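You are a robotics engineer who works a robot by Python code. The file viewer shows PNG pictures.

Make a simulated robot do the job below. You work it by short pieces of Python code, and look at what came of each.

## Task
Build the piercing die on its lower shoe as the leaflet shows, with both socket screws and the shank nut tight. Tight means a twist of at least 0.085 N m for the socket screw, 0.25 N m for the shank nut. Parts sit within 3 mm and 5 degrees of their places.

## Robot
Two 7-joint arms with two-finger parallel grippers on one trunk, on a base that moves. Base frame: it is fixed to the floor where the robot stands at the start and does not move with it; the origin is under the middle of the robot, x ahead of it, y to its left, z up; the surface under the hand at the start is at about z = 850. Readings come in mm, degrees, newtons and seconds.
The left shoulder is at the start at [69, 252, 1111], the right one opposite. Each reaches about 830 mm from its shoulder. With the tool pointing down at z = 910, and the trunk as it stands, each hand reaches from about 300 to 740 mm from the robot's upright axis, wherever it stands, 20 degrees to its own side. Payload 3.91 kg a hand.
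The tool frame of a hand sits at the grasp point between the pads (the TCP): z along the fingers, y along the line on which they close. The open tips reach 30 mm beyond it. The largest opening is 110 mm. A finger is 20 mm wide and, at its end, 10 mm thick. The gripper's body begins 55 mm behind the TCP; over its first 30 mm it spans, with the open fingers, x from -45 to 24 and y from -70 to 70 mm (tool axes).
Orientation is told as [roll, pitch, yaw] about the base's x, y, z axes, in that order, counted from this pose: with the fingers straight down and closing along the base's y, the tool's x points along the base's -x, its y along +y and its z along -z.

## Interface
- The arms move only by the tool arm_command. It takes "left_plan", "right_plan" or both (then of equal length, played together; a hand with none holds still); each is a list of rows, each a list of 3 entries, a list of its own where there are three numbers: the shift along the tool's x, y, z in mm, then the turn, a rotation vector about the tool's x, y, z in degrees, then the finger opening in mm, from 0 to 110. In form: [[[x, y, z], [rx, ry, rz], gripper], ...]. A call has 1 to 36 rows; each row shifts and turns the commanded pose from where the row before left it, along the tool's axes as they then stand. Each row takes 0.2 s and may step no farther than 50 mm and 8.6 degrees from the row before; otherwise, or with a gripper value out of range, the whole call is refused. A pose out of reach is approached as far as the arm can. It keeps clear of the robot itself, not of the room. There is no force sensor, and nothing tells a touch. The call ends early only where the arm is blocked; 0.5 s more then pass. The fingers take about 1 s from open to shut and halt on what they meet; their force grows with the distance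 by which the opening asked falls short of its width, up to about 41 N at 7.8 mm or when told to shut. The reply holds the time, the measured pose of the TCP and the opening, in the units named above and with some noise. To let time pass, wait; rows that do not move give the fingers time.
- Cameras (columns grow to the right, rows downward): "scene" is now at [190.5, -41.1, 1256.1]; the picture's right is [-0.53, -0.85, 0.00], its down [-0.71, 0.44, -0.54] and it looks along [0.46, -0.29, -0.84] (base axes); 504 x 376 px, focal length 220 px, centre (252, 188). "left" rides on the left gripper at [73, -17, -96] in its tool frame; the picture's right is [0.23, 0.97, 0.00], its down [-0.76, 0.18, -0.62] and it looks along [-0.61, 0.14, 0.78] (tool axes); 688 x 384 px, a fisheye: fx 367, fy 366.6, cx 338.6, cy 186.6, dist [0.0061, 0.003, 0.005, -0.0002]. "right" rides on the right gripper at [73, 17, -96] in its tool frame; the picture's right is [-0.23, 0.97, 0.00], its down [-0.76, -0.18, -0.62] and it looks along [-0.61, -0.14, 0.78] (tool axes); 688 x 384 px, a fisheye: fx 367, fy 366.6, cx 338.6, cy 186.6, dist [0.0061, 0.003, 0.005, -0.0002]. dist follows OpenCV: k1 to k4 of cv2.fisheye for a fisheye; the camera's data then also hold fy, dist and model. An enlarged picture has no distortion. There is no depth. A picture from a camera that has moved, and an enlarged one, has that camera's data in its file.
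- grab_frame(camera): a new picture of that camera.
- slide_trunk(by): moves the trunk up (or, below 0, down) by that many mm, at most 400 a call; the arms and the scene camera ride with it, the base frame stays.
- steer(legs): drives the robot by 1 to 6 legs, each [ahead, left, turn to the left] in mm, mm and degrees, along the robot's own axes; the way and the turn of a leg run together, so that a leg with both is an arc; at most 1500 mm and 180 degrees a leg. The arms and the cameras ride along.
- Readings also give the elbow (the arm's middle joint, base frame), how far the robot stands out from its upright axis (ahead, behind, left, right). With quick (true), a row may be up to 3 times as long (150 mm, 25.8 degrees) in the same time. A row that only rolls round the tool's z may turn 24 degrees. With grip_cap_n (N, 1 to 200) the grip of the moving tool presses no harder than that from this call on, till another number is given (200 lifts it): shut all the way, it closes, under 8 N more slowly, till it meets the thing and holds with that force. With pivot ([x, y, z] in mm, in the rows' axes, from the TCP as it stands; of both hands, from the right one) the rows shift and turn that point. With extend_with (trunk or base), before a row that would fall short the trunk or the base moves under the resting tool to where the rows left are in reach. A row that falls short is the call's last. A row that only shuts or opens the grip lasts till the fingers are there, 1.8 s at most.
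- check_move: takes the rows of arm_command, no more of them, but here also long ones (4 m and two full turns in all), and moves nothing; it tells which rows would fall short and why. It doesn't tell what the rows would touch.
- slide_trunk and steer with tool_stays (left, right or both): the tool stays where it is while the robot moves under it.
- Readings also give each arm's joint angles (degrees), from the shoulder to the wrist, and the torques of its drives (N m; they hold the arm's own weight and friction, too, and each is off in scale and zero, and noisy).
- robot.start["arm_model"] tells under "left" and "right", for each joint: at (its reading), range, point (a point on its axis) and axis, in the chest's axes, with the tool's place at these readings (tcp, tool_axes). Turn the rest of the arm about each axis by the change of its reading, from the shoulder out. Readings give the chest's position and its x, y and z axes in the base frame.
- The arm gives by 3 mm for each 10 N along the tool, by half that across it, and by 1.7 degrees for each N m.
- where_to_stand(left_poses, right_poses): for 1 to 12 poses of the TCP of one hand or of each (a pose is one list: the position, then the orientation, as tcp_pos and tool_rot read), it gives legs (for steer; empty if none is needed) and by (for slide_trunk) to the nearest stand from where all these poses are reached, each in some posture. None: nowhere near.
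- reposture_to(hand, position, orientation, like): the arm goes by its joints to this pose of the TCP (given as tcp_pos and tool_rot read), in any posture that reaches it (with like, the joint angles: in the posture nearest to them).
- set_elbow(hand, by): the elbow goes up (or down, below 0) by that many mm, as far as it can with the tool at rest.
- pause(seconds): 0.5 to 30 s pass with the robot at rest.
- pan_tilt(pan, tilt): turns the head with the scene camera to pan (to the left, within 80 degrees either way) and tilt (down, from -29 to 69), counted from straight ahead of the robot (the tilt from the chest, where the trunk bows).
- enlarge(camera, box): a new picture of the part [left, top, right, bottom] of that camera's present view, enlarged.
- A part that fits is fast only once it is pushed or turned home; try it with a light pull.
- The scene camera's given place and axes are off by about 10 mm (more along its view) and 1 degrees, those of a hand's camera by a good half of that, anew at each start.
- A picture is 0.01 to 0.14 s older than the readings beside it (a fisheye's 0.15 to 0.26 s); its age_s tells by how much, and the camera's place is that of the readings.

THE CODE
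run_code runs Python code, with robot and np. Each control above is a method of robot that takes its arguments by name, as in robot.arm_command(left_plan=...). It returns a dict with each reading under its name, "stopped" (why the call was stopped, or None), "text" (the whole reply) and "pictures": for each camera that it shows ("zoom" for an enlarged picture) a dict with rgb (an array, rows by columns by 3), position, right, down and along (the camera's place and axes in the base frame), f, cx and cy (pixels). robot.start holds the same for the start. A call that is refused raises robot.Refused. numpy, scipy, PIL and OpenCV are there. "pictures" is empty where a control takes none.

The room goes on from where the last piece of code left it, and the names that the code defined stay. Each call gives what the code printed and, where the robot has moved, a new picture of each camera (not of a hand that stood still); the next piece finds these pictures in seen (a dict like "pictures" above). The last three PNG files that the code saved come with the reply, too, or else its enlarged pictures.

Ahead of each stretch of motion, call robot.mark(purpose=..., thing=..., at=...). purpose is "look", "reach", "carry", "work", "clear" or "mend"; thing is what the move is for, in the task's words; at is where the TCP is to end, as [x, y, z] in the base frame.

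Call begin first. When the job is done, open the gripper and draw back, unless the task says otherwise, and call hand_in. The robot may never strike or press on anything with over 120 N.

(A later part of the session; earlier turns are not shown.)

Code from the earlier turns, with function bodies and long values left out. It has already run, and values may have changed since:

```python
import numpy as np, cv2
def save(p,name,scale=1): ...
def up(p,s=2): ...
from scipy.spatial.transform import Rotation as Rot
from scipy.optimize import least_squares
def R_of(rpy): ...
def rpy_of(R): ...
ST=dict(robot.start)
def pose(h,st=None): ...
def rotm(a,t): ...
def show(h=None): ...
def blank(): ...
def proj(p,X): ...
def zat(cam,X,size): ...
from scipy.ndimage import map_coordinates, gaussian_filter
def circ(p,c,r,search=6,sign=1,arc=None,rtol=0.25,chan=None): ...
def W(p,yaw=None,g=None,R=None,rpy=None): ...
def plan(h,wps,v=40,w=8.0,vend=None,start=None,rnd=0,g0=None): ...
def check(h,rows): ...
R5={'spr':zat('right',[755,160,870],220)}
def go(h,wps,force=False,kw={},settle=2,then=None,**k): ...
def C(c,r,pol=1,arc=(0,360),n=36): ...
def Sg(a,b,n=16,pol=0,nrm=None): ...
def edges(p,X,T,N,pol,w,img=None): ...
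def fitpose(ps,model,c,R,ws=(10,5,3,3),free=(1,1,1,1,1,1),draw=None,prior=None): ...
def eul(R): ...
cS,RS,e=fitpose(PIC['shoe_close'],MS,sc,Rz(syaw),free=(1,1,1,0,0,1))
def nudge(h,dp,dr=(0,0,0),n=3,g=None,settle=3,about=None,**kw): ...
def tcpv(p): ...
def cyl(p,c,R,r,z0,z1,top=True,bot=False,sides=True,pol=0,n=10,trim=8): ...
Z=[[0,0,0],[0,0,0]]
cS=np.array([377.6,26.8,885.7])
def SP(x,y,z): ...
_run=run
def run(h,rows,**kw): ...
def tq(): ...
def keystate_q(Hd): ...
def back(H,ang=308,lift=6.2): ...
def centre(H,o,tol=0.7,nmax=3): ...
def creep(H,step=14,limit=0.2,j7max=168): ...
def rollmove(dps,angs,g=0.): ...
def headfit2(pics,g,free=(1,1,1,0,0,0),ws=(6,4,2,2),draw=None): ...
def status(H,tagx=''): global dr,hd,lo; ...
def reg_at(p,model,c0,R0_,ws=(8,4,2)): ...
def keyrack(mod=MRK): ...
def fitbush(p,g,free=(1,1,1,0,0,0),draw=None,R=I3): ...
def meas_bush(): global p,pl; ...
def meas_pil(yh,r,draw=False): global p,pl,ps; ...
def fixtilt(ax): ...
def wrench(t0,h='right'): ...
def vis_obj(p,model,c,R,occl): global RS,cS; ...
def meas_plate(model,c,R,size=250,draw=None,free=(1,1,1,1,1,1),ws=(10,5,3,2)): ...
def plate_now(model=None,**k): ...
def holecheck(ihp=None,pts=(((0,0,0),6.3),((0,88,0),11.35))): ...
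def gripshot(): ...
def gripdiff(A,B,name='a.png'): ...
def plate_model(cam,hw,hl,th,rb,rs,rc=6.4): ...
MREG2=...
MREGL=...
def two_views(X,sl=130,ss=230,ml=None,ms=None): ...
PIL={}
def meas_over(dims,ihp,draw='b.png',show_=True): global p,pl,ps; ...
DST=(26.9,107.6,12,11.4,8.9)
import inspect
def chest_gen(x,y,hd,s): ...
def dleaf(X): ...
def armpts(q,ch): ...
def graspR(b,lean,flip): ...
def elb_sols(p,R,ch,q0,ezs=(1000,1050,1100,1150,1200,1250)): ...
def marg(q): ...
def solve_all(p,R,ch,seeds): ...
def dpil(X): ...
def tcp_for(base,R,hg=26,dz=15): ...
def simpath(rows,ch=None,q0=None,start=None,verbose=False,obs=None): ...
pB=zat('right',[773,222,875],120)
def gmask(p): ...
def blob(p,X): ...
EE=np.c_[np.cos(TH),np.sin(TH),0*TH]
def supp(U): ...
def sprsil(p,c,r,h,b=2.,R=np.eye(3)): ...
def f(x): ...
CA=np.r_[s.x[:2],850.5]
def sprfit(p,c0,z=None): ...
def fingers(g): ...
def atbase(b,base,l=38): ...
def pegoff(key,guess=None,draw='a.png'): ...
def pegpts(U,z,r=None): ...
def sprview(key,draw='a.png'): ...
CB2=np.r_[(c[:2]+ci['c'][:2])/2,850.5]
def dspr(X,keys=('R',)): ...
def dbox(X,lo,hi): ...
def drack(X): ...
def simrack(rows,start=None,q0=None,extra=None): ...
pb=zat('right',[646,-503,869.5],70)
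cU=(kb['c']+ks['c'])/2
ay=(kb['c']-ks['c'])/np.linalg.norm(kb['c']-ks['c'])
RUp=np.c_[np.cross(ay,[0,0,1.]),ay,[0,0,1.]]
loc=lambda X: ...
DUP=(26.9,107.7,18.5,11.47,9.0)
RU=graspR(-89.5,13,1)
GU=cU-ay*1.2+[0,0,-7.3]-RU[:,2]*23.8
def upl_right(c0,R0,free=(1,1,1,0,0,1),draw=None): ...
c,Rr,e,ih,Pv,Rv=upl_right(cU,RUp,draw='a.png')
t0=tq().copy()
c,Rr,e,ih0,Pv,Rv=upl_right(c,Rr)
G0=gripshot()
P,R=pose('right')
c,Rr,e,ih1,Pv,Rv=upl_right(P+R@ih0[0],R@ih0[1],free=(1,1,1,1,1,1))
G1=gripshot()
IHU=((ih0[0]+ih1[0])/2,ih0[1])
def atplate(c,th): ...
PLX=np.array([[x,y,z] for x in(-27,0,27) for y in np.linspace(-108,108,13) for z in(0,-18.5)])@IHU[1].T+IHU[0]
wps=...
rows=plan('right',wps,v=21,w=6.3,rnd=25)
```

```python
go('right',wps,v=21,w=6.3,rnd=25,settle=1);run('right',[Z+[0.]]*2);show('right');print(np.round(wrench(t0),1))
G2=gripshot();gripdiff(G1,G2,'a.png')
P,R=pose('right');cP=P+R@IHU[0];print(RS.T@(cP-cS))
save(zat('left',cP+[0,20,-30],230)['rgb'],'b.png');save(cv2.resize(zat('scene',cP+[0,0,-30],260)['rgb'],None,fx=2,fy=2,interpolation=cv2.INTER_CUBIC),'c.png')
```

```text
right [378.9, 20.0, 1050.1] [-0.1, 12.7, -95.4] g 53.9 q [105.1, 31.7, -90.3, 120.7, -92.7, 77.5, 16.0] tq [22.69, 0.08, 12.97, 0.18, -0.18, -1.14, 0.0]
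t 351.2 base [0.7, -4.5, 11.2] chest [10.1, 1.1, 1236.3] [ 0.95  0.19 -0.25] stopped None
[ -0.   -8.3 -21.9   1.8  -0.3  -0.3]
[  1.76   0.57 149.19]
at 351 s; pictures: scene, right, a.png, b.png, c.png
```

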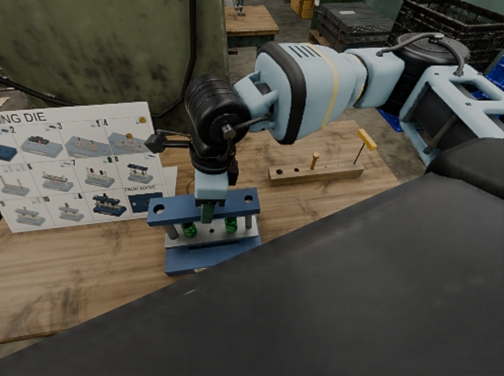

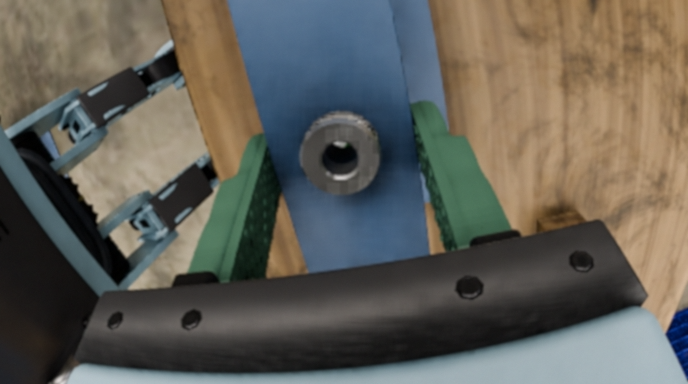

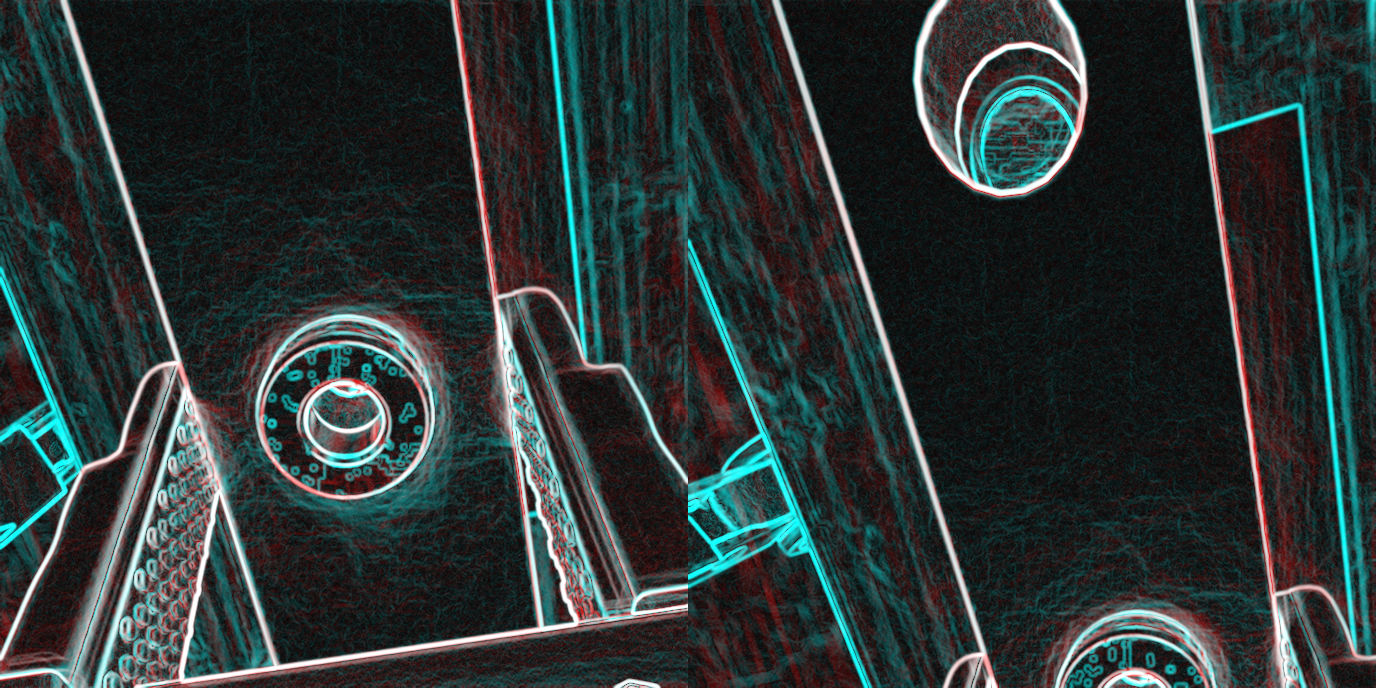

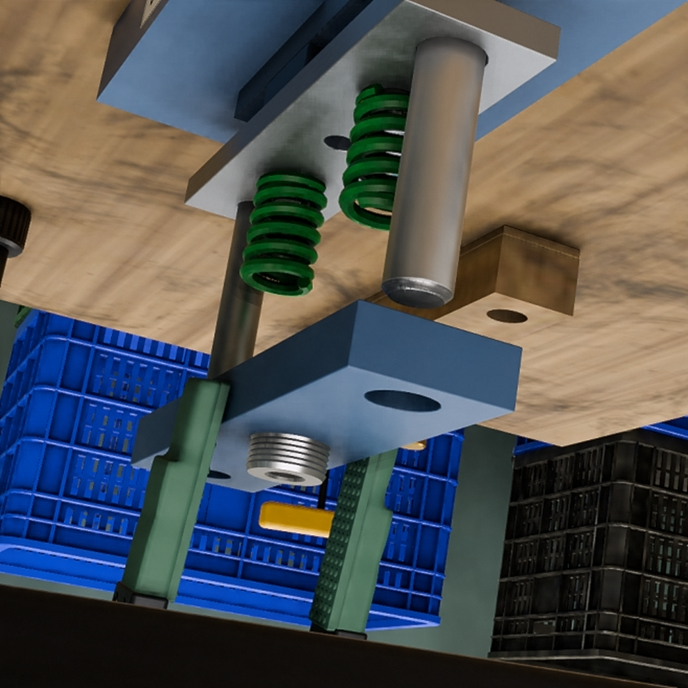

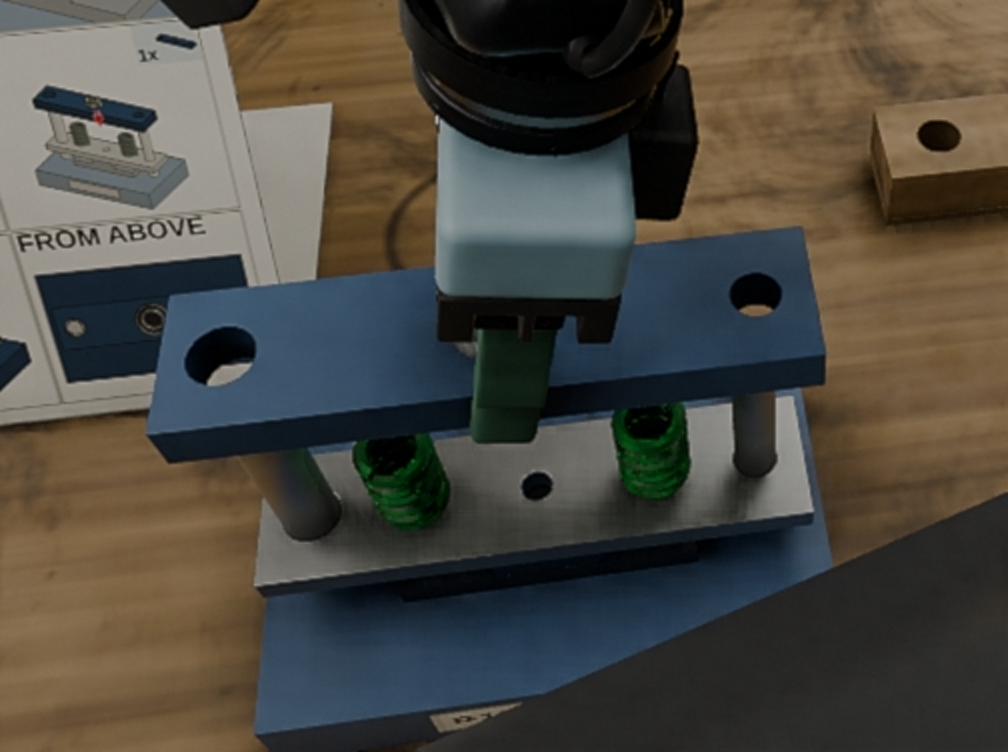

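```python
def multifit(ps,bodies,ws=(10,5,3,2),camfree=True,draw=None):
    """bodies: dict name -> [c,R,free(6),[model per picture]]; every picture may shift a little"""
    ps=[dict(p) for p in ps];ims=[gaussian_filter(p['rgb'].astype(float),(0.8,0.8,0)) for p in ps];B={k:[np.array(v[0],float),v[1].copy(),np.array(v[2],bool),v[3]] for k,v in bodies.items()}
    for w in ws:
        D=[]
        for k,(c,R,fr,mods) in B.items():
            for i,mod in enumerate(mods):
                for m in mod:
                    U,n,ok=edges(ps[i],c+m['X']@R.T,m['T']@R.T,None if m['N'] is None else m['N']@R.T,m['pol'],w,ims[i])
                    if ok.any(): D.append((k,i,m['X'][ok],U[ok],n[ok]))
        def ap(x):
            o={};j=3*len(ps)
            for k,(c,R,fr,_) in B.items():
                y=np.zeros(6);y[fr]=x[j:j+fr.sum()];j+=fr.sum();o[k]=(c+y[:3],Rot.from_rotvec(np.radians(y[3:])).as_matrix()@R)
            return o
        def f(x):
            o=ap(x);return np.concatenate([((proj(ps[i],o[k][0]+X@o[k][1].T-x[3*i:3*i+3])-U)*N).sum(1) for k,i,X,U,N in D]+[x[:3*len(ps)]*0.05])
        s=least_squares(f,np.zeros(3*len(ps)+sum(v[2].sum() for v in B.values())),loss='cauchy',f_scale=max(w/5,.6));o=ap(s.x)
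        for k in B: B[k][0],B[k][1]=o[k]
        for i,p in enumerate(ps): p['position']=np.array(p['position'])+s.x[3*i:3*i+3]
    if draw:
        for i,nm in enumerate(draw):
            sc=2 if ps[i]['rgb'].shape[0]<400 else 1.4;im=up(ps[i],sc).copy()
            for k,j,X,U,N in D:
                if j==i:
                    for u in proj(ps[i],B[k][0]+X@B[k][1].T): cv2.circle(im,(int(u[0]*sc),int(u[1]*sc)),1,(255,0,0),-1)
            save(im,nm)
    return {k:(v[0],v[1]) for k,v in B.items()},ps,float(np.median(np.abs(s.fun)))
def pilmod(p,key,z0,z1,top=False):
    y=88 if key=='T' else -88;r=10.75 if key=='T' else 8.25
    m=cyl(p,SP(0,y,0),RS,r,z0,z1,top=False,n=14)
    for k in m: k['X']=k['X']+[0,y,0]
    if top: m.append(C([0,y,117.6],r-2,0,n=24))
    return m
print([ (np.round(m['X'][0]),np.round(m['X'][-1])) for m in MREG2]);print([ (np.round(m['X'][0]),np.round(m['X'][-1])) for m in MREGL]);print(RS.T@(PIL['T']-cS),RS.T@(PIL['S']-cS))
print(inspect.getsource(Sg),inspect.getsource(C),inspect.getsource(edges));blank()
```

```text
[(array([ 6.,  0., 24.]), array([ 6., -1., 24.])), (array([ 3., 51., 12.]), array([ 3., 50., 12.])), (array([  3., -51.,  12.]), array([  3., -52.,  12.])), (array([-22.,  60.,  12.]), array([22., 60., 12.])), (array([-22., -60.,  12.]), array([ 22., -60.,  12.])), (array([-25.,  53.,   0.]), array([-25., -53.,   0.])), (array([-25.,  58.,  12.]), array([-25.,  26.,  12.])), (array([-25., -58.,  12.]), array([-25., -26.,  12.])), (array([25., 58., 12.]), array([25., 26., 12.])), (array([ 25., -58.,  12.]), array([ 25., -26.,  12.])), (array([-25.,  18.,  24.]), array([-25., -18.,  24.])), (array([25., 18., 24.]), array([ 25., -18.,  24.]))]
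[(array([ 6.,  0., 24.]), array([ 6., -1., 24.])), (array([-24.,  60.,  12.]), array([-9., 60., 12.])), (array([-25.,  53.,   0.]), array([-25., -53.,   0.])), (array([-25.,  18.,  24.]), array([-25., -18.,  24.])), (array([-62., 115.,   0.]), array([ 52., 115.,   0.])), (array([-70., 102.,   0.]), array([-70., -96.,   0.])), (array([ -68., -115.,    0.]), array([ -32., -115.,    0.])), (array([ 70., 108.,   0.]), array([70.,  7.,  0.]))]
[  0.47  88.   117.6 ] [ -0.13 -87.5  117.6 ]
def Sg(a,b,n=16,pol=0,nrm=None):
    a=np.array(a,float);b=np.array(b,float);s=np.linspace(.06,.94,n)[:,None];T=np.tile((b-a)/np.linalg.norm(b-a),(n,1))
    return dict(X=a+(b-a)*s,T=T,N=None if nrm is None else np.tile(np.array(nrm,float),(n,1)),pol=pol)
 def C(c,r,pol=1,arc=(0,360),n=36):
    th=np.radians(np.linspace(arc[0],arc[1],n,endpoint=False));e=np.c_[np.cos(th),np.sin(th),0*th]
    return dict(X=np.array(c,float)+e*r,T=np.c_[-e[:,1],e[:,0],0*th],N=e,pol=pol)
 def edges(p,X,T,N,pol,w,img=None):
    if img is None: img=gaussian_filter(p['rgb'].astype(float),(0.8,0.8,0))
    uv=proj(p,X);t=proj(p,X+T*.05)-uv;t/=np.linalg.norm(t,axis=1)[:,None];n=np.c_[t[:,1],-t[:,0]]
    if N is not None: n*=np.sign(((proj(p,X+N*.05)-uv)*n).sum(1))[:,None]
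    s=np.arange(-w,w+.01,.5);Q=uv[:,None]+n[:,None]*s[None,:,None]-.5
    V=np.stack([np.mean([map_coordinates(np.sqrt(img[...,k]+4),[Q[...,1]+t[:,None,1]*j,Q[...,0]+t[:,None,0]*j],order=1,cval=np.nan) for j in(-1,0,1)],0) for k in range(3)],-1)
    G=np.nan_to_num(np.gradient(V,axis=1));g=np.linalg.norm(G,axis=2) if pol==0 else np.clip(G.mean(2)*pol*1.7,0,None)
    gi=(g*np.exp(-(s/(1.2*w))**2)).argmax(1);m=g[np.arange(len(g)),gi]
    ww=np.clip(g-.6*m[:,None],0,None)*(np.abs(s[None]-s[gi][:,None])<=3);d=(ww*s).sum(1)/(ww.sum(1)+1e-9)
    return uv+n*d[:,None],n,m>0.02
at 351 s; pictures: z.png
```

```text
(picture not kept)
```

```python
def upmodel(cam):
    hw,hl,th,rb,rs=DUP
    if cam=='scene': return [C([0,88,0],rb,0,n=36),C([0,-88,0],rs,0,n=30),Sg([-hw,hl,0],[hw,hl,0]),Sg([-hw,-hl,0],[hw,-hl,0]),Sg([-hw,hl,0],[-hw,14,0]),Sg([-hw,hl,-th],[-hw,16,-th]),Sg([-hw,-hl,0],[-hw,-24,0]),Sg([-hw,-hl,-th],[-hw,-20,-th]),Sg([hw,hl,0],[hw,22,0]),Sg([hw,-hl,0],[hw,-52,0])]
    return [C([0,88,0],rb,0,n=36),Sg([-hw,hl,0],[hw,hl,0]),Sg([-hw,hl,-th],[hw,hl,-th]),Sg([hw,hl,0],[hw,hl,-th],6),Sg([-hw,hl,0],[-hw,hl,-th],6),Sg([-hw,hl,0],[-hw,20,0]),Sg([-hw,hl,-th],[-hw,20,-th]),Sg([hw,hl,0],[hw,20,0]),Sg([-hw,-hl,0],[-hw,-hl,-th],6),Sg([-hw,-50,-th],[-hw,-hl,-th],8),C([0,0,12],13.0,0,n=24)]
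def stmodel(cam):
    hw,hl,th=DST[:3]
    if cam=='scene': return [Sg([-hw,hl,0],[-hw,-hl,0],30),Sg([-hw,hl,-th],[-hw,-hl,-th],30),Sg([-hw,hl,0],[0,hl,0],8),Sg([-hw,-hl,0],[hw,-hl,0],12),C([0,0,0],6.3,0,n=16)]
    return [Sg([-hw,hl,0],[hw,hl,0]),Sg([-hw,hl,-th],[hw,hl,-th]),Sg([-hw,hl,0],[-hw,-hl,0],30),Sg([-hw,hl,-th],[-hw,-hl,-th],30),Sg([hw,hl,0],[hw,70,0],8),Sg([hw,hl,0],[hw,hl,-th],5),Sg([-hw,-hl,0],[-8,-hl,0],6)]
def meas_up(draw=('b.png','c.png'),ztop=100):
    P,R=pose('right');c=P+R@IHU[0];Rp=R@IHU[1]
    a=zat('scene',SP(0,0,85),250);b=zat('left',SP(0,50,80),215)
    fix=[pilmod(a,'T',42,ztop-8)+pilmod(a,'S',42,ztop-12)+[Sg([-70,115,0],[-10,115,0],10),Sg([-70,112,0],[-70,0,0],16),Sg([-5,-115,0],[40,-115,0],8)],
         pilmod(b,'T',42,112,top=(c[2]>1028))+pilmod(b,'S',80,110)+[Sg([-70,60,0],[-70,-105,0],16),Sg([-68,-115,0],[-32,-115,0],8),Sg([70,108,0],[70,40,0],8)]]
    o,pp,e=multifit([a,b],{'fix':[cS,RS,[0]*6,fix],'st':[SP(0,0,36),RS,[1,1,1,0,0,1],[stmodel('scene'),stmodel('left')]],'up':[c,Rp,[1]*6,[upmodel('scene'),upmodel('left')]]},ws=(14,8,4,2.5,2),draw=draw)
    c,Rp=o['up'];hb=c+Rp@[0,88,-DUP[2]];hs=c+Rp@[0,-88,-DUP[2]]
    print('big',np.round(RS.T@(hb-SP(0,88,117.6)),2),'small',np.round(RS.T@(hs-SP(0,-88,117.6)),2),'rot',np.round(eul(RS.T@Rp),2),'| stripper',np.round(RS.T@(o['st'][0]-cS),2),np.round(eul(RS.T@o['st'][1])[2],2),'e %.2f'%e,'shifts',[np.round(p['position']-np.array(q['position']),1) for p,q in zip(pp,(a,b))])
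    return hb-SP(0,88,117.6),hs-SP(0,-88,117.6),c,Rp
hb,hs,cP,RP=meas_up()
def big_view(hz,draw='a.png'):
    P,R=pose('right');p=zat('right',P+R@(IHU[0]+IHU[1]@[0,88,-18.5]),40);Pv,Rv=tcpv(p);c=Pv+Rv@IHU[0];Rp=Rv@IHU[1];hb_=c+Rp@[0,88,-DUP[2]]
    kt=circ(p,c+Rp@[0,88,0],11.47,search=1.5,sign=0,rtol=0.08);sh=kt['c']-(c+Rp@[0,88,0]);hb_=hb_+sh
    k=circ(p,hb_-[0,0,hz],8.75,search=3,sign=0,rtol=0.08,arc=(0,200));im=p['rgb'].copy()
    for X,col in((hb_+EE*11.47,(255,255,0)),(k['c']+EE*k['r'],(255,0,0)),(kt['c']+EE*kt['r'],(0,255,0))):
        for u in proj(p,X): cv2.circle(im,(int(u[0]),int(u[1])),1,col,-1)
    save(im,draw);print('right cam: hole - pillar',np.round(RS.T@(hb_-k['c']),2),'r',round(k['r'],2),'top shift',np.round(sh,2))
big_view(hb[2])
```

```text
big [ 1.84 -1.09 12.7 ] small [ 0.65 -1.08 14.02] rot [-0.43  0.08 -0.39] | stripper [ 0.18  0.08 36.07] 0.07 e 0.37 shifts [array([-0.5, -0.3, -1.4]), array([ 0.3, -1.5, -1.4])]
right cam: hole - pillar [ 1.33 -1.59 12.7 ] r 8.41 top shift [-0.09  0.31  0.  ]
at 351 s; pictures: b.png, c.png, a.png
```

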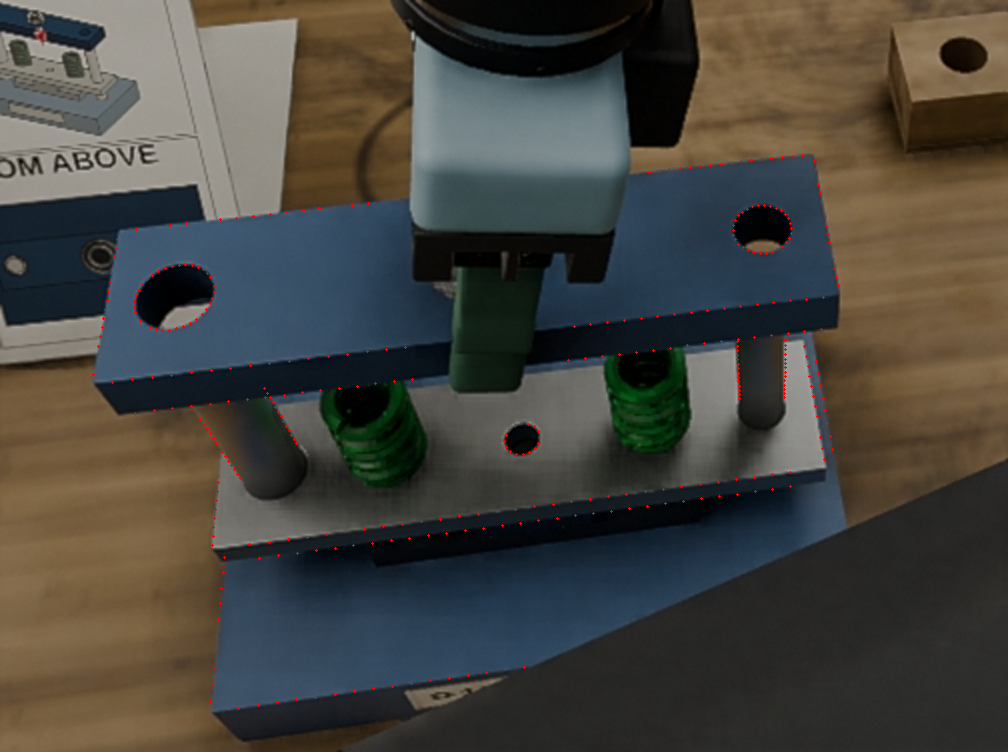

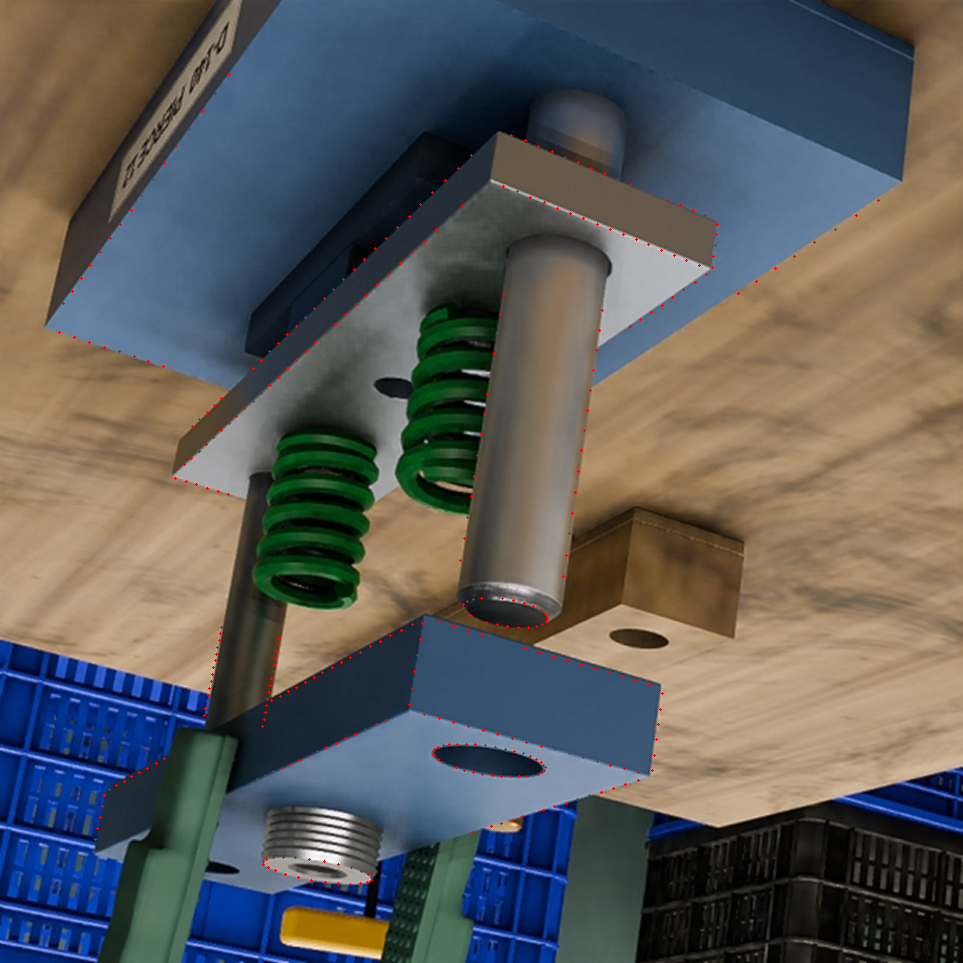

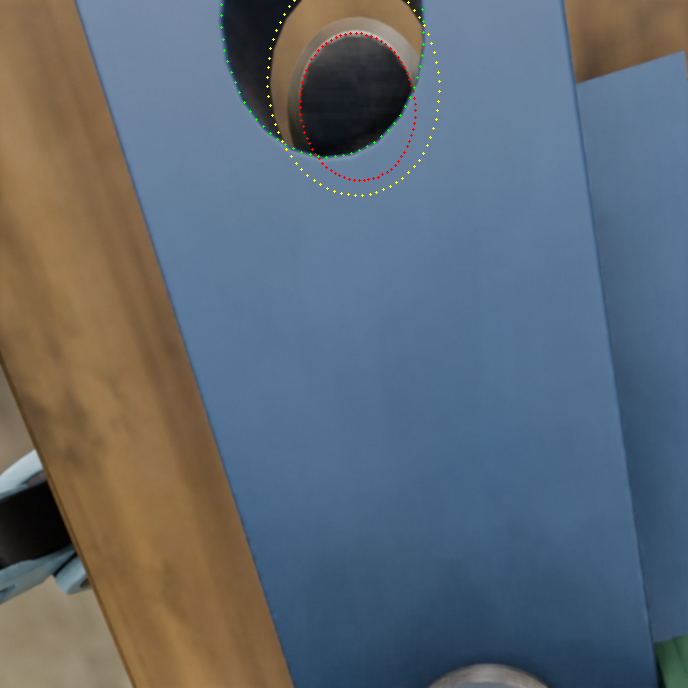

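```python
nudge('right',RS@[-1.0,1.0,-10],dr=RS@[0.35,0,0.3],n=3,settle=3,about=cP);show('right');t1=tq().copy()
hb,hs,cP,RP=meas_up(draw=None);big_view(hb[2])
```

```text
right [378.8, 20.5, 1040.0] [-0.1, 13.0, -94.8] g 53.9 q [104.0, 31.8, -91.0, 120.7, -94.1, 76.6, 15.5] tq [23.17, -0.24, 13.08, 0.51, -0.18, -1.15, 0.01]
t 352.5 base [0.7, -4.5, 11.2] chest [10.1, 1.1, 1236.3] [ 0.95  0.19 -0.25] stopped None
big [ 0.86 -0.57  3.99] small [ 1.08 -0.56  4.57] rot [-0.19  0.12  0.07] | stripper [ 0.27  0.04 36.81] 0.08 e 0.31 shifts [array([-0.5, -0.3, -0.4]), array([ 0.3, -1. , -0.3])]
right cam: hole - pillar [ 0.45 -1.25  3.99] r 8.53 top shift [-0.09  0.33  0.  ]
at 353 s; pictures: scene, right, a.png
```

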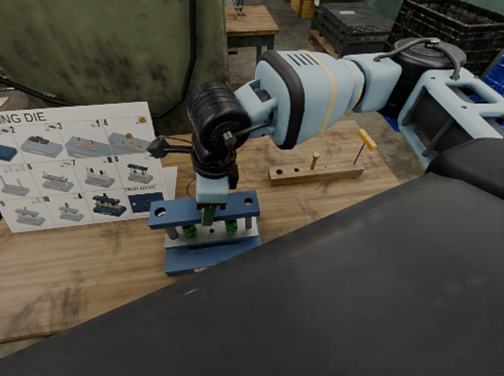

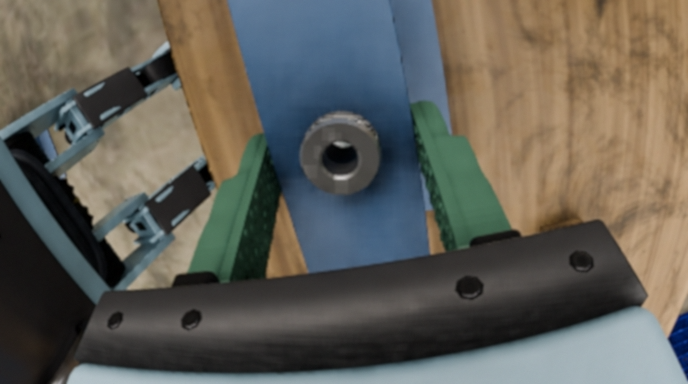

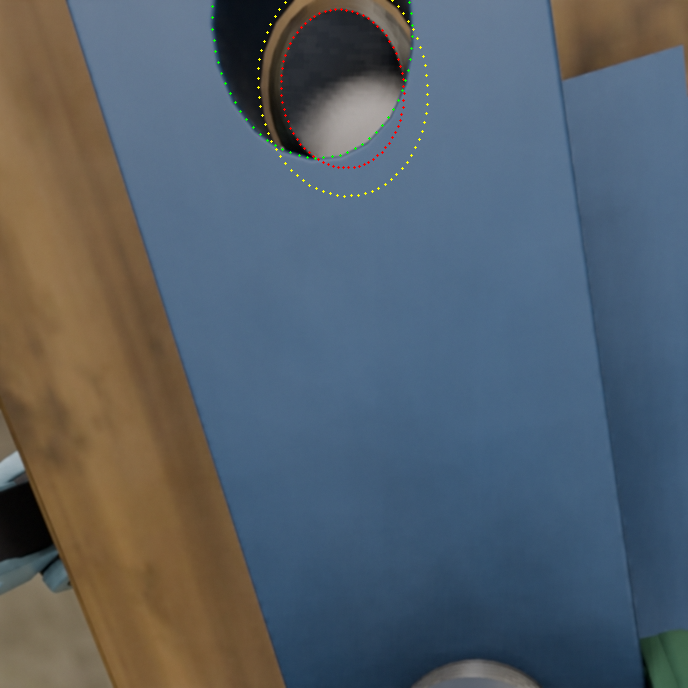

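```python
nudge('right',RS@[-0.6,0.6,-3],n=1,settle=0);ok=nudge('right',[0,0,-8],n=3,settle=1);w=wrench(t1);print(ok,pose('right')[0],np.round(w,1))
if ok and w[2]<4 and pose('right')[0][2]<1031.5:
    ok=nudge('right',[0,0,-27],n=5,settle=2);w=wrench(t1);print(ok,pose('right')[0],np.round(w,1))
save(zat('left',SP(0,30,80),190)['rgb'],'b.png');save(cv2.resize(zat('scene',SP(0,0,80),250)['rgb'],None,fx=2,fy=2,interpolation=cv2.INTER_CUBIC),'c.png')
```

```text
True [ 377.6   21.1 1029.9] [ 2.  -1.   1.6  0.   0.4  0.1]
True [ 377.7   21.  1002.8] [ 1.6  0.2 -0.1 -0.1  0.7  0.1]
at 355 s; pictures: scene, right, b.png, c.png
```

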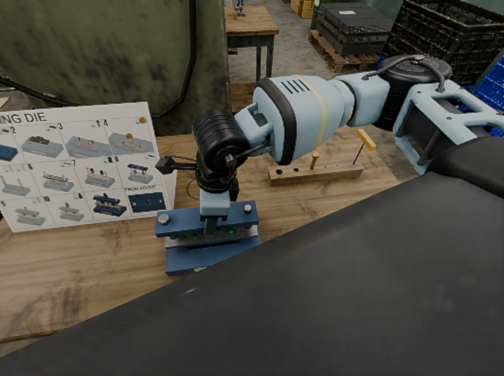

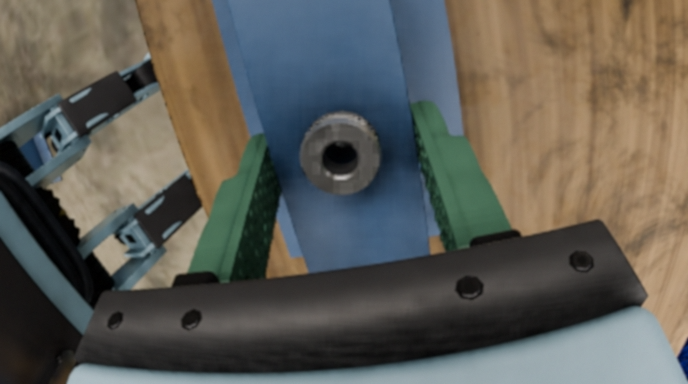

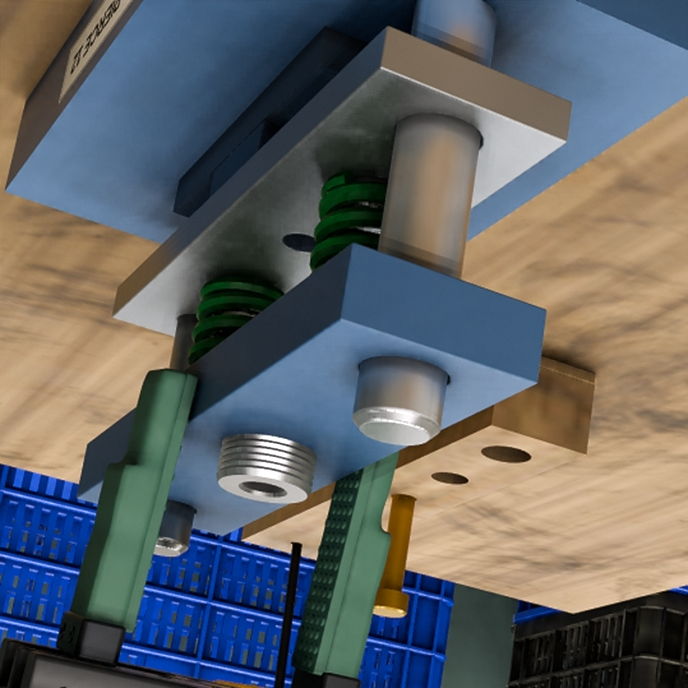

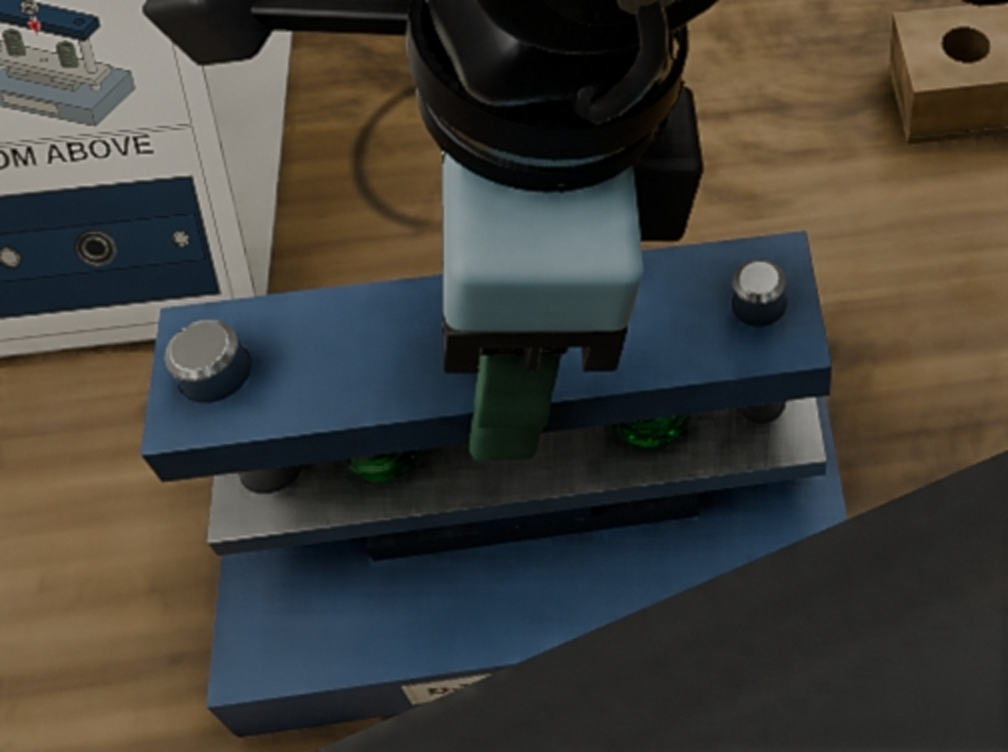

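```python
t1=tq().copy()
for dz in(-5,-3,-3,-2.5,-2):
    ok=nudge('right',[0,0,dz],n=1,settle=1);w=wrench(t1);print(ok,pose('right')[0],np.round(w,1))
    if w[2]>14 or not ok: break
run('right',[Z+[0.]]);
hb,hs,cP,RP=meas_up(draw=('b.png','c.png'),ztop=66);print(RS.T@(cP-cS))
```

```text
True [ 377.    21.2 1001.8] [-0.8  1.3 10.6 -0.3 -0.3 -0.2]
True [ 377.    21.2 1001.7] [ 1.1  1.7 17.4 -0.2 -0.1 -0.1]
big [  1.    -0.05 -35.02] small [  0.83  -0.05 -34.51] rot [-0.16  0.33 -0.06] | stripper [ 0.51 -0.13 36.5 ] 0.1 e 0.37 shifts [array([-0.1, -0.5, -0.8]), array([ 0.5, -1.9, -0.5])]
[  1.02   0.   101.34]
at 357 s; pictures: scene, b.png, c.png
```

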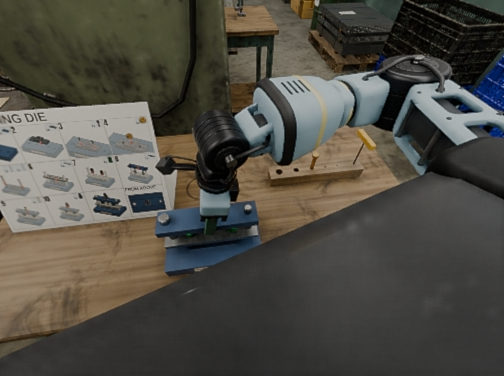

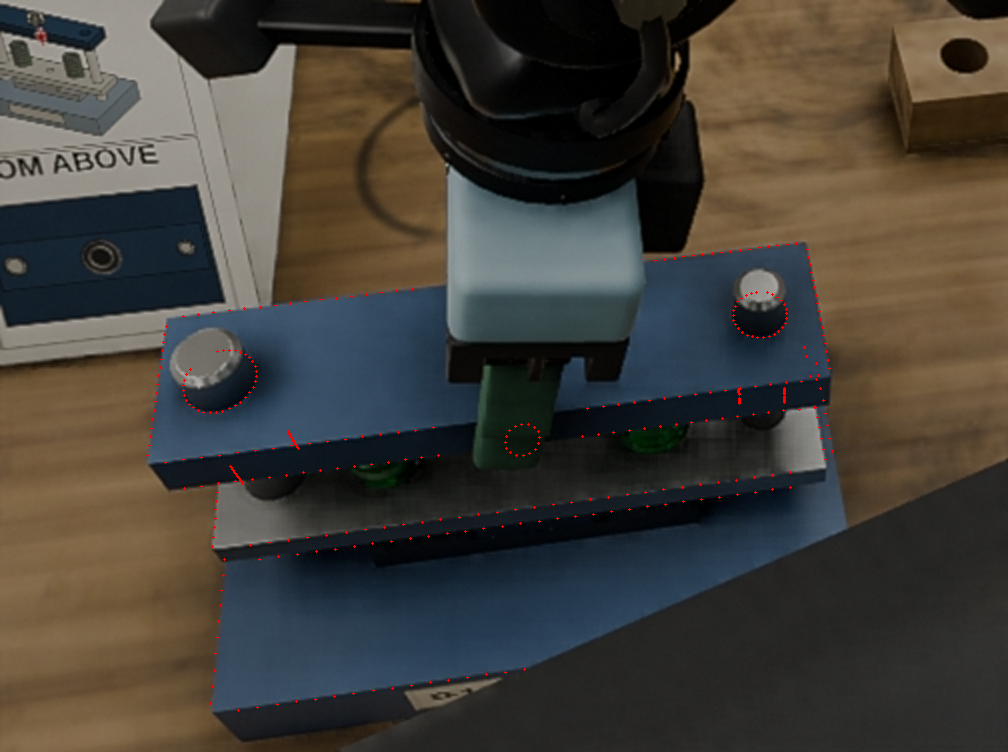

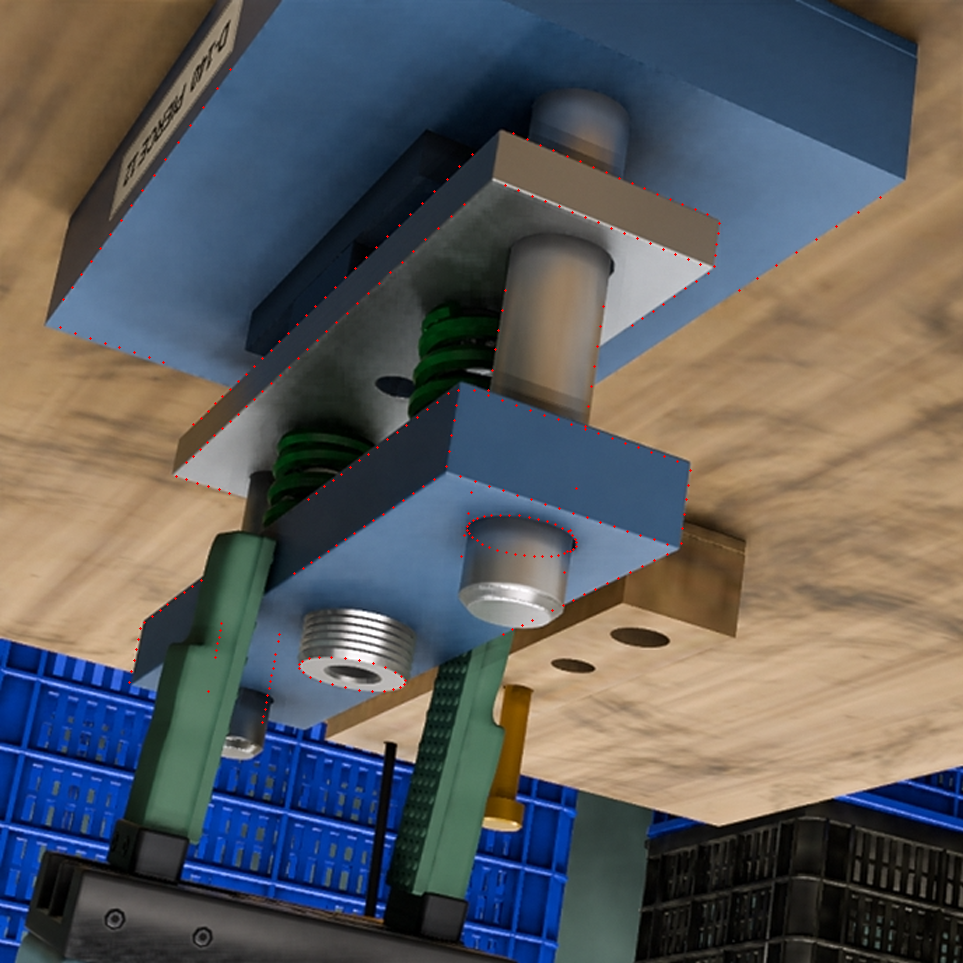

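```python
import os,glob
print(os.getcwd(),len(glob.glob('*')),sorted(glob.glob('*zoom*'))[-3:])
# earlier picture of spring B on the table, seen from the side by the right camera
for nm,p_,cc in(('a.png',R5['spr'],CA),('b.png',pB,CB2)):
    im=np.array(p_['rgb']).copy()
    su=blob(p_,cc+[0,0,25]);c,e=sprfit(p_,cc,1);print(c,e)
    for z,col in((0,(255,255,0)),(43,(255,0,0)),(46.5,(0,128,255))):
        for u in proj(p_,c+EE*12+[0,0,z]): cv2.circle(im,(int(u[0]),int(u[1])),1,col,-1)
    u=proj(p_,c+[0,0,23]).astype(int);save(cv2.resize(im[max(u[1]-130,0):u[1]+130,max(u[0]-130,0):u[0]+130],None,fx=3,fy=3,interpolation=cv2.INTER_CUBIC),nm)
```

```text
/workdir/runs/start0 7 []
[737.95 105.44 850.5 ] 0.31722613071099204
[758.03 212.52 850.5 ] 0.32925183696661975
at 357 s; pictures: a.png, b.png
```

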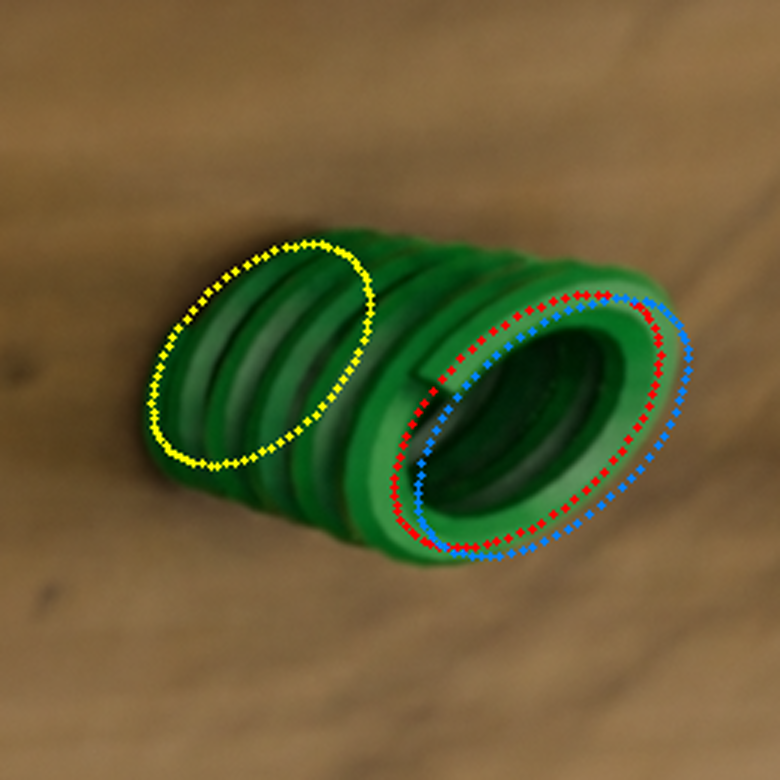

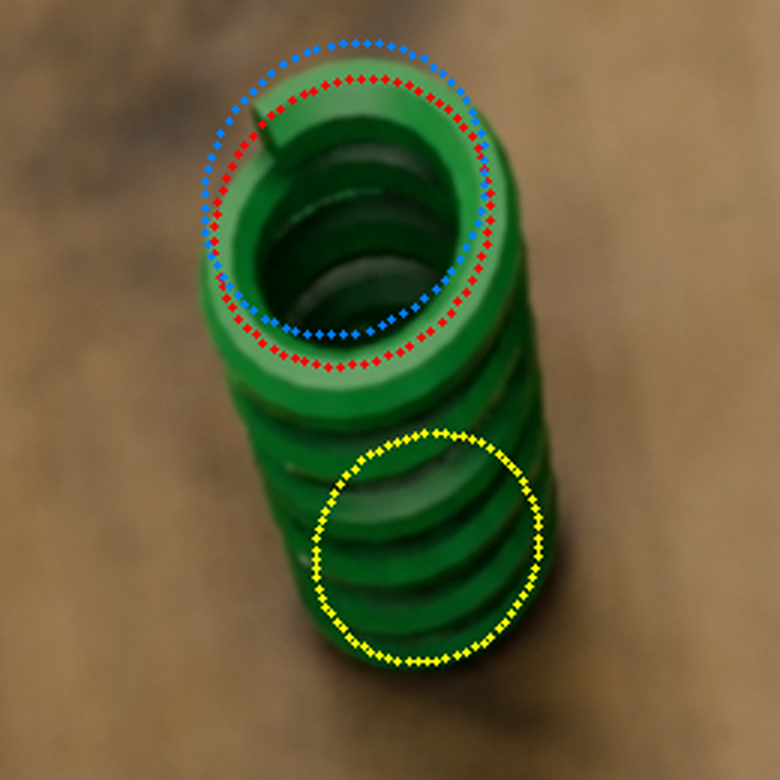

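```python
robot.mark(purpose="clear",thing="upper plate",at=[380,15,1055])
run('right',[Z+[70.],Z+[70.]]);show('right')
if ST['right_grip_width']>66:
    P,R=pose('right');R95=R_of([0,0,-95])
    wps=[W(P+[0,-3,52],R=R,g=66),W([440,-90,1062],R=graspR(85,6,1),g=52),W([536,-290,1030],R=R95,g=42),W([540.3,-302.5,1000],R=R95,g=42)]
    rows=plan('right',wps,v=32,w=8,rnd=18);simpath(rows);simrack(rows)
    robot.mark(purpose="reach",thing="punch",at=[540,-302,972])
    go('right',wps,v=32,w=8,rnd=18,settle=3);show('right')
    Q1=zat('right',[540.3,-302.5,925],100);Q1l=zat('left',[540.3,-302.5,925],100);zat('left',SP(0,30,80),190)
```

```text
right [377.4, 21.7, 994.2] [-0.2, 13.0, -94.8] g 70.1 q [99.3, 31.3, -94.7, 119.5, -100.4, 73.2, 15.4] tq [15.97, 0.03, 7.31, 1.35, -0.06, -0.35, 0.05]
t 357.5 base [0.7, -4.5, 11.2] chest [6.0, 1.3, 1237.6] [ 0.95  0.19 -0.24] stopped None
rows 16 ok True leaf 166 pil 22 table 120 margin 24 q [103.  64. -96.  96. -91.  83. -42.]
arm/body/fingers/(load rack, load pillars) [141. 101.  21.] [15 15 15]
right [539.7, -302.1, 999.3] [0.3, 0.4, -94.9] g 42.8 q [101.4, 64.7, -94.3, 96.8, -91.8, 83.2, -41.6] tq [14.72, -0.11, 7.69, 0.21, 0.12, 0.0, 0.0]
t 362.0 base [0.7, -4.5, 11.2] chest [5.8, 1.3, 1238.3] [ 0.95  0.19 -0.24] stopped None
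at 362 s; pictures: scene, right, 1061_zoom.png, 1063_zoom.png, 1064_zoom.png
```

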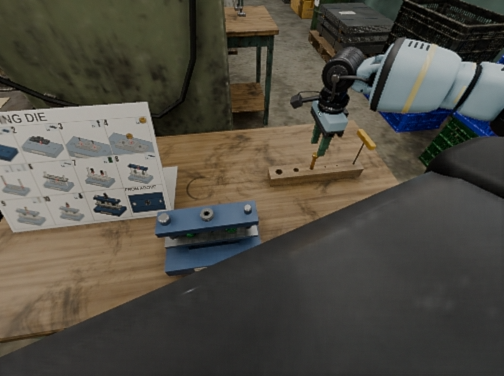

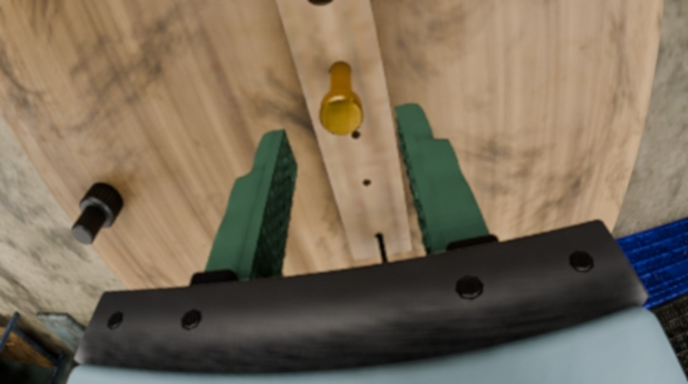

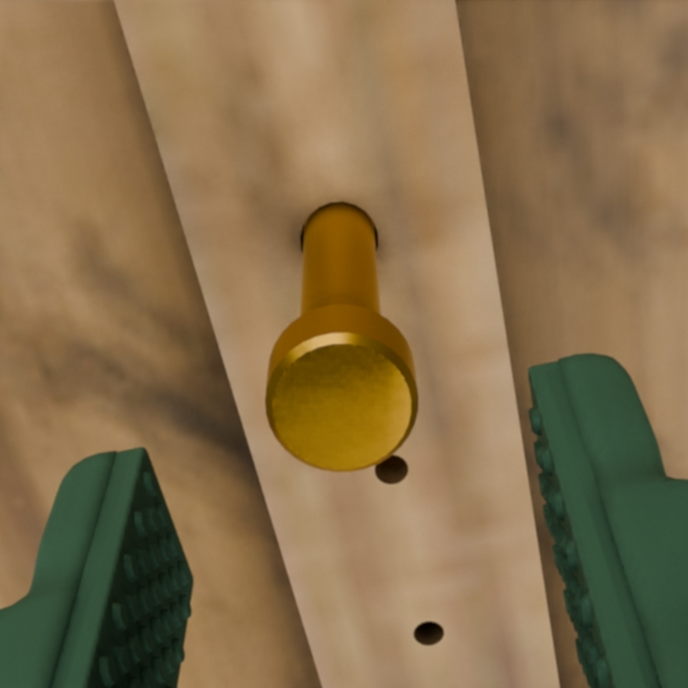

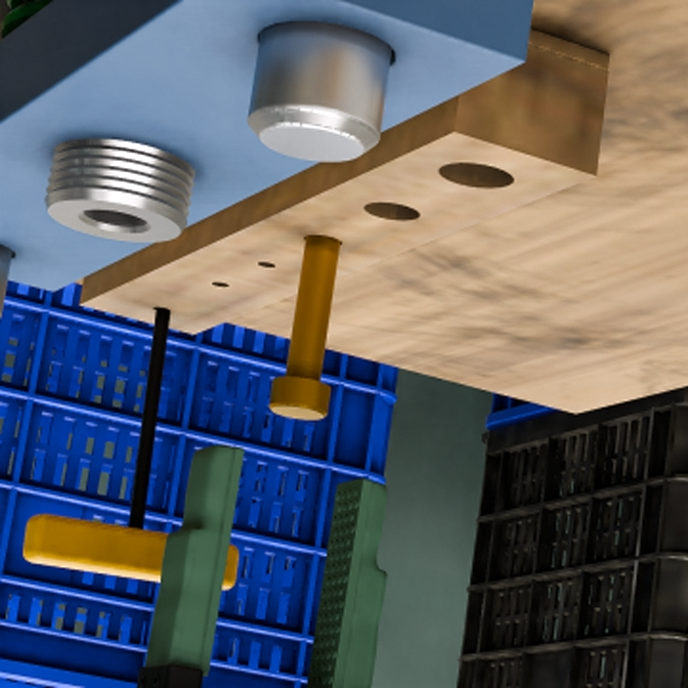

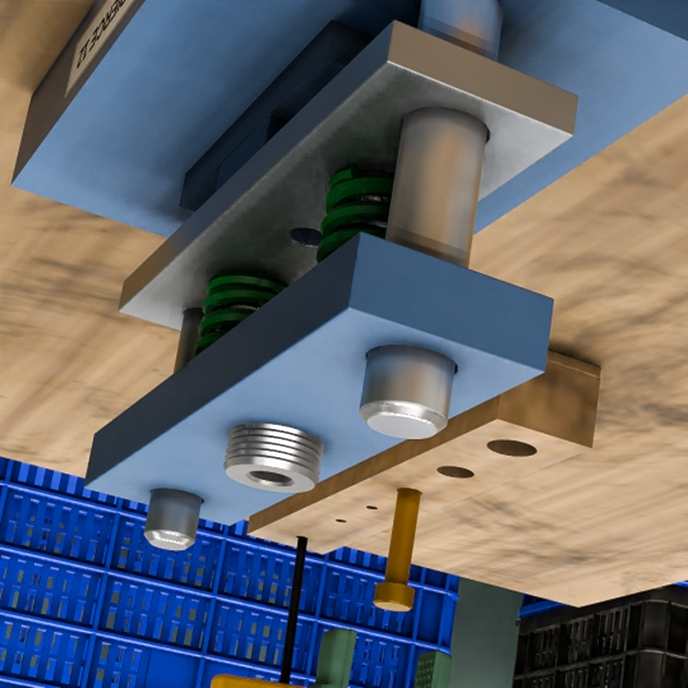

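```python
def meas_rest(draw=('b.png','c.png'),extra={}):
    a=zat('scene',SP(0,0,85),250);b=zat('left',SP(0,50,80),215)
    fix=[pilmod(a,'T',104,115,top=True)+pilmod(a,'S',104,115,top=True)+[Sg([-70,115,0],[-10,115,0],10),Sg([-70,112,0],[-70,0,0],16)],
         pilmod(b,'T',42,62)+pilmod(b,'T',104,115,top=True)+pilmod(b,'S',104,115,top=True)+[Sg([-70,60,0],[-70,-105,0],16),Sg([-68,-115,0],[-32,-115,0],8),Sg([70,108,0],[70,40,0],8)]]
    sm=[stmodel('scene')[:3],stmodel('left')]
    um=[upmodel('scene')[2:]+[C([0,0,12],13.0,0,n=24)],upmodel('left')[1:]]
    B={'fix':[cS,RS,[0]*6,fix],'st':[SP(0,0,36),RS,[1,1,1,0,0,1],sm],'up':[SP(0.5,0,101),RS,[1]*6,um]}
    for k,v in extra.items(): B[k]=v(a,b)
    o,pp,e=multifit([a,b],B,ws=(8,4,2.5,2),draw=draw)
    for k in o:
        if k!='fix': print(k,np.round(RS.T@(o[k][0]-cS),2),np.round(eul(RS.T@o[k][1]),2))
    print('e %.2f'%e);return o,pp
o,pp=meas_rest(None);cUP,RUP=o['up']
Q1s=zat('scene',[540.3,-302.5,925],110)
def punchmod(p,c,R,rh=10,hh=10,rs=5.8,z0=-58,head=True):
    return (cyl(p,c,R,rh,-hh,-1.2,top=False,bot=True,n=6)+[C([0,0,0],rh-1.0,0,n=30)] if head else [])+cyl(p,c,R,rs,z0,-26,top=False,n=14)
c0=np.array([540.3,-302.5,950.5])
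for rh,hh,rs in((10,10,5.8),(10,10,6),(9.8,10,5.8),(10,9,5.8),(10,11,5.8)):
    c,Rq,e=fitpose(Q1,punchmod(Q1,c0,np.eye(3),rh,hh,rs),c0,np.eye(3),ws=(14,7,3,2),free=(1,1,0,1,1,0),draw='a.png' if (rh,hh,rs)==(10,10,5.8) else None);print(rh,hh,rs,c,eul(Rq),round(e,2))
k=circ(Q1,[540.3,-302.5,890.3],6.4,search=3,sign=1,rtol=.08,arc=(-20,200));print(k,tcpv(Q1)[0])
```

```text
st [ 0.23 -0.65 35.82] [0.   0.   0.11]
up [  0.67  -0.3  100.39] [-0.1   0.25  0.04]
e 0.46
10 10 5.8 [ 540.21 -301.66  950.5 ] [-0.33  0.17 -0.  ] 0.46
10 10 6 [ 540.19 -301.67  950.5 ] [-2.09  0.64 -0.01] 0.53
9.8 10 5.8 [ 540.27 -301.4   950.5 ] [ 0.08 -0.01 -0.  ] 0.52
10 9 5.8 [ 540.24 -301.63  950.5 ] [-0.1   0.12 -0.  ] 0.61
10 11 5.8 [ 540.14 -301.79  950.5 ] [-1.29  0.42 -0.  ] 0.4
{'c': array([ 540.32, -301.19,  890.3 ]), 'r': np.float64(6.557565429797733), 'rms': 0.02514162703510761, 'n': np.float64(0.8648648648648649), 'con': 2.485417289642136, 'd': array([ 0.01, -0.31,  0.95])} [ 541.25 -300.98 1000.95]
at 362 s; pictures: a.png
```

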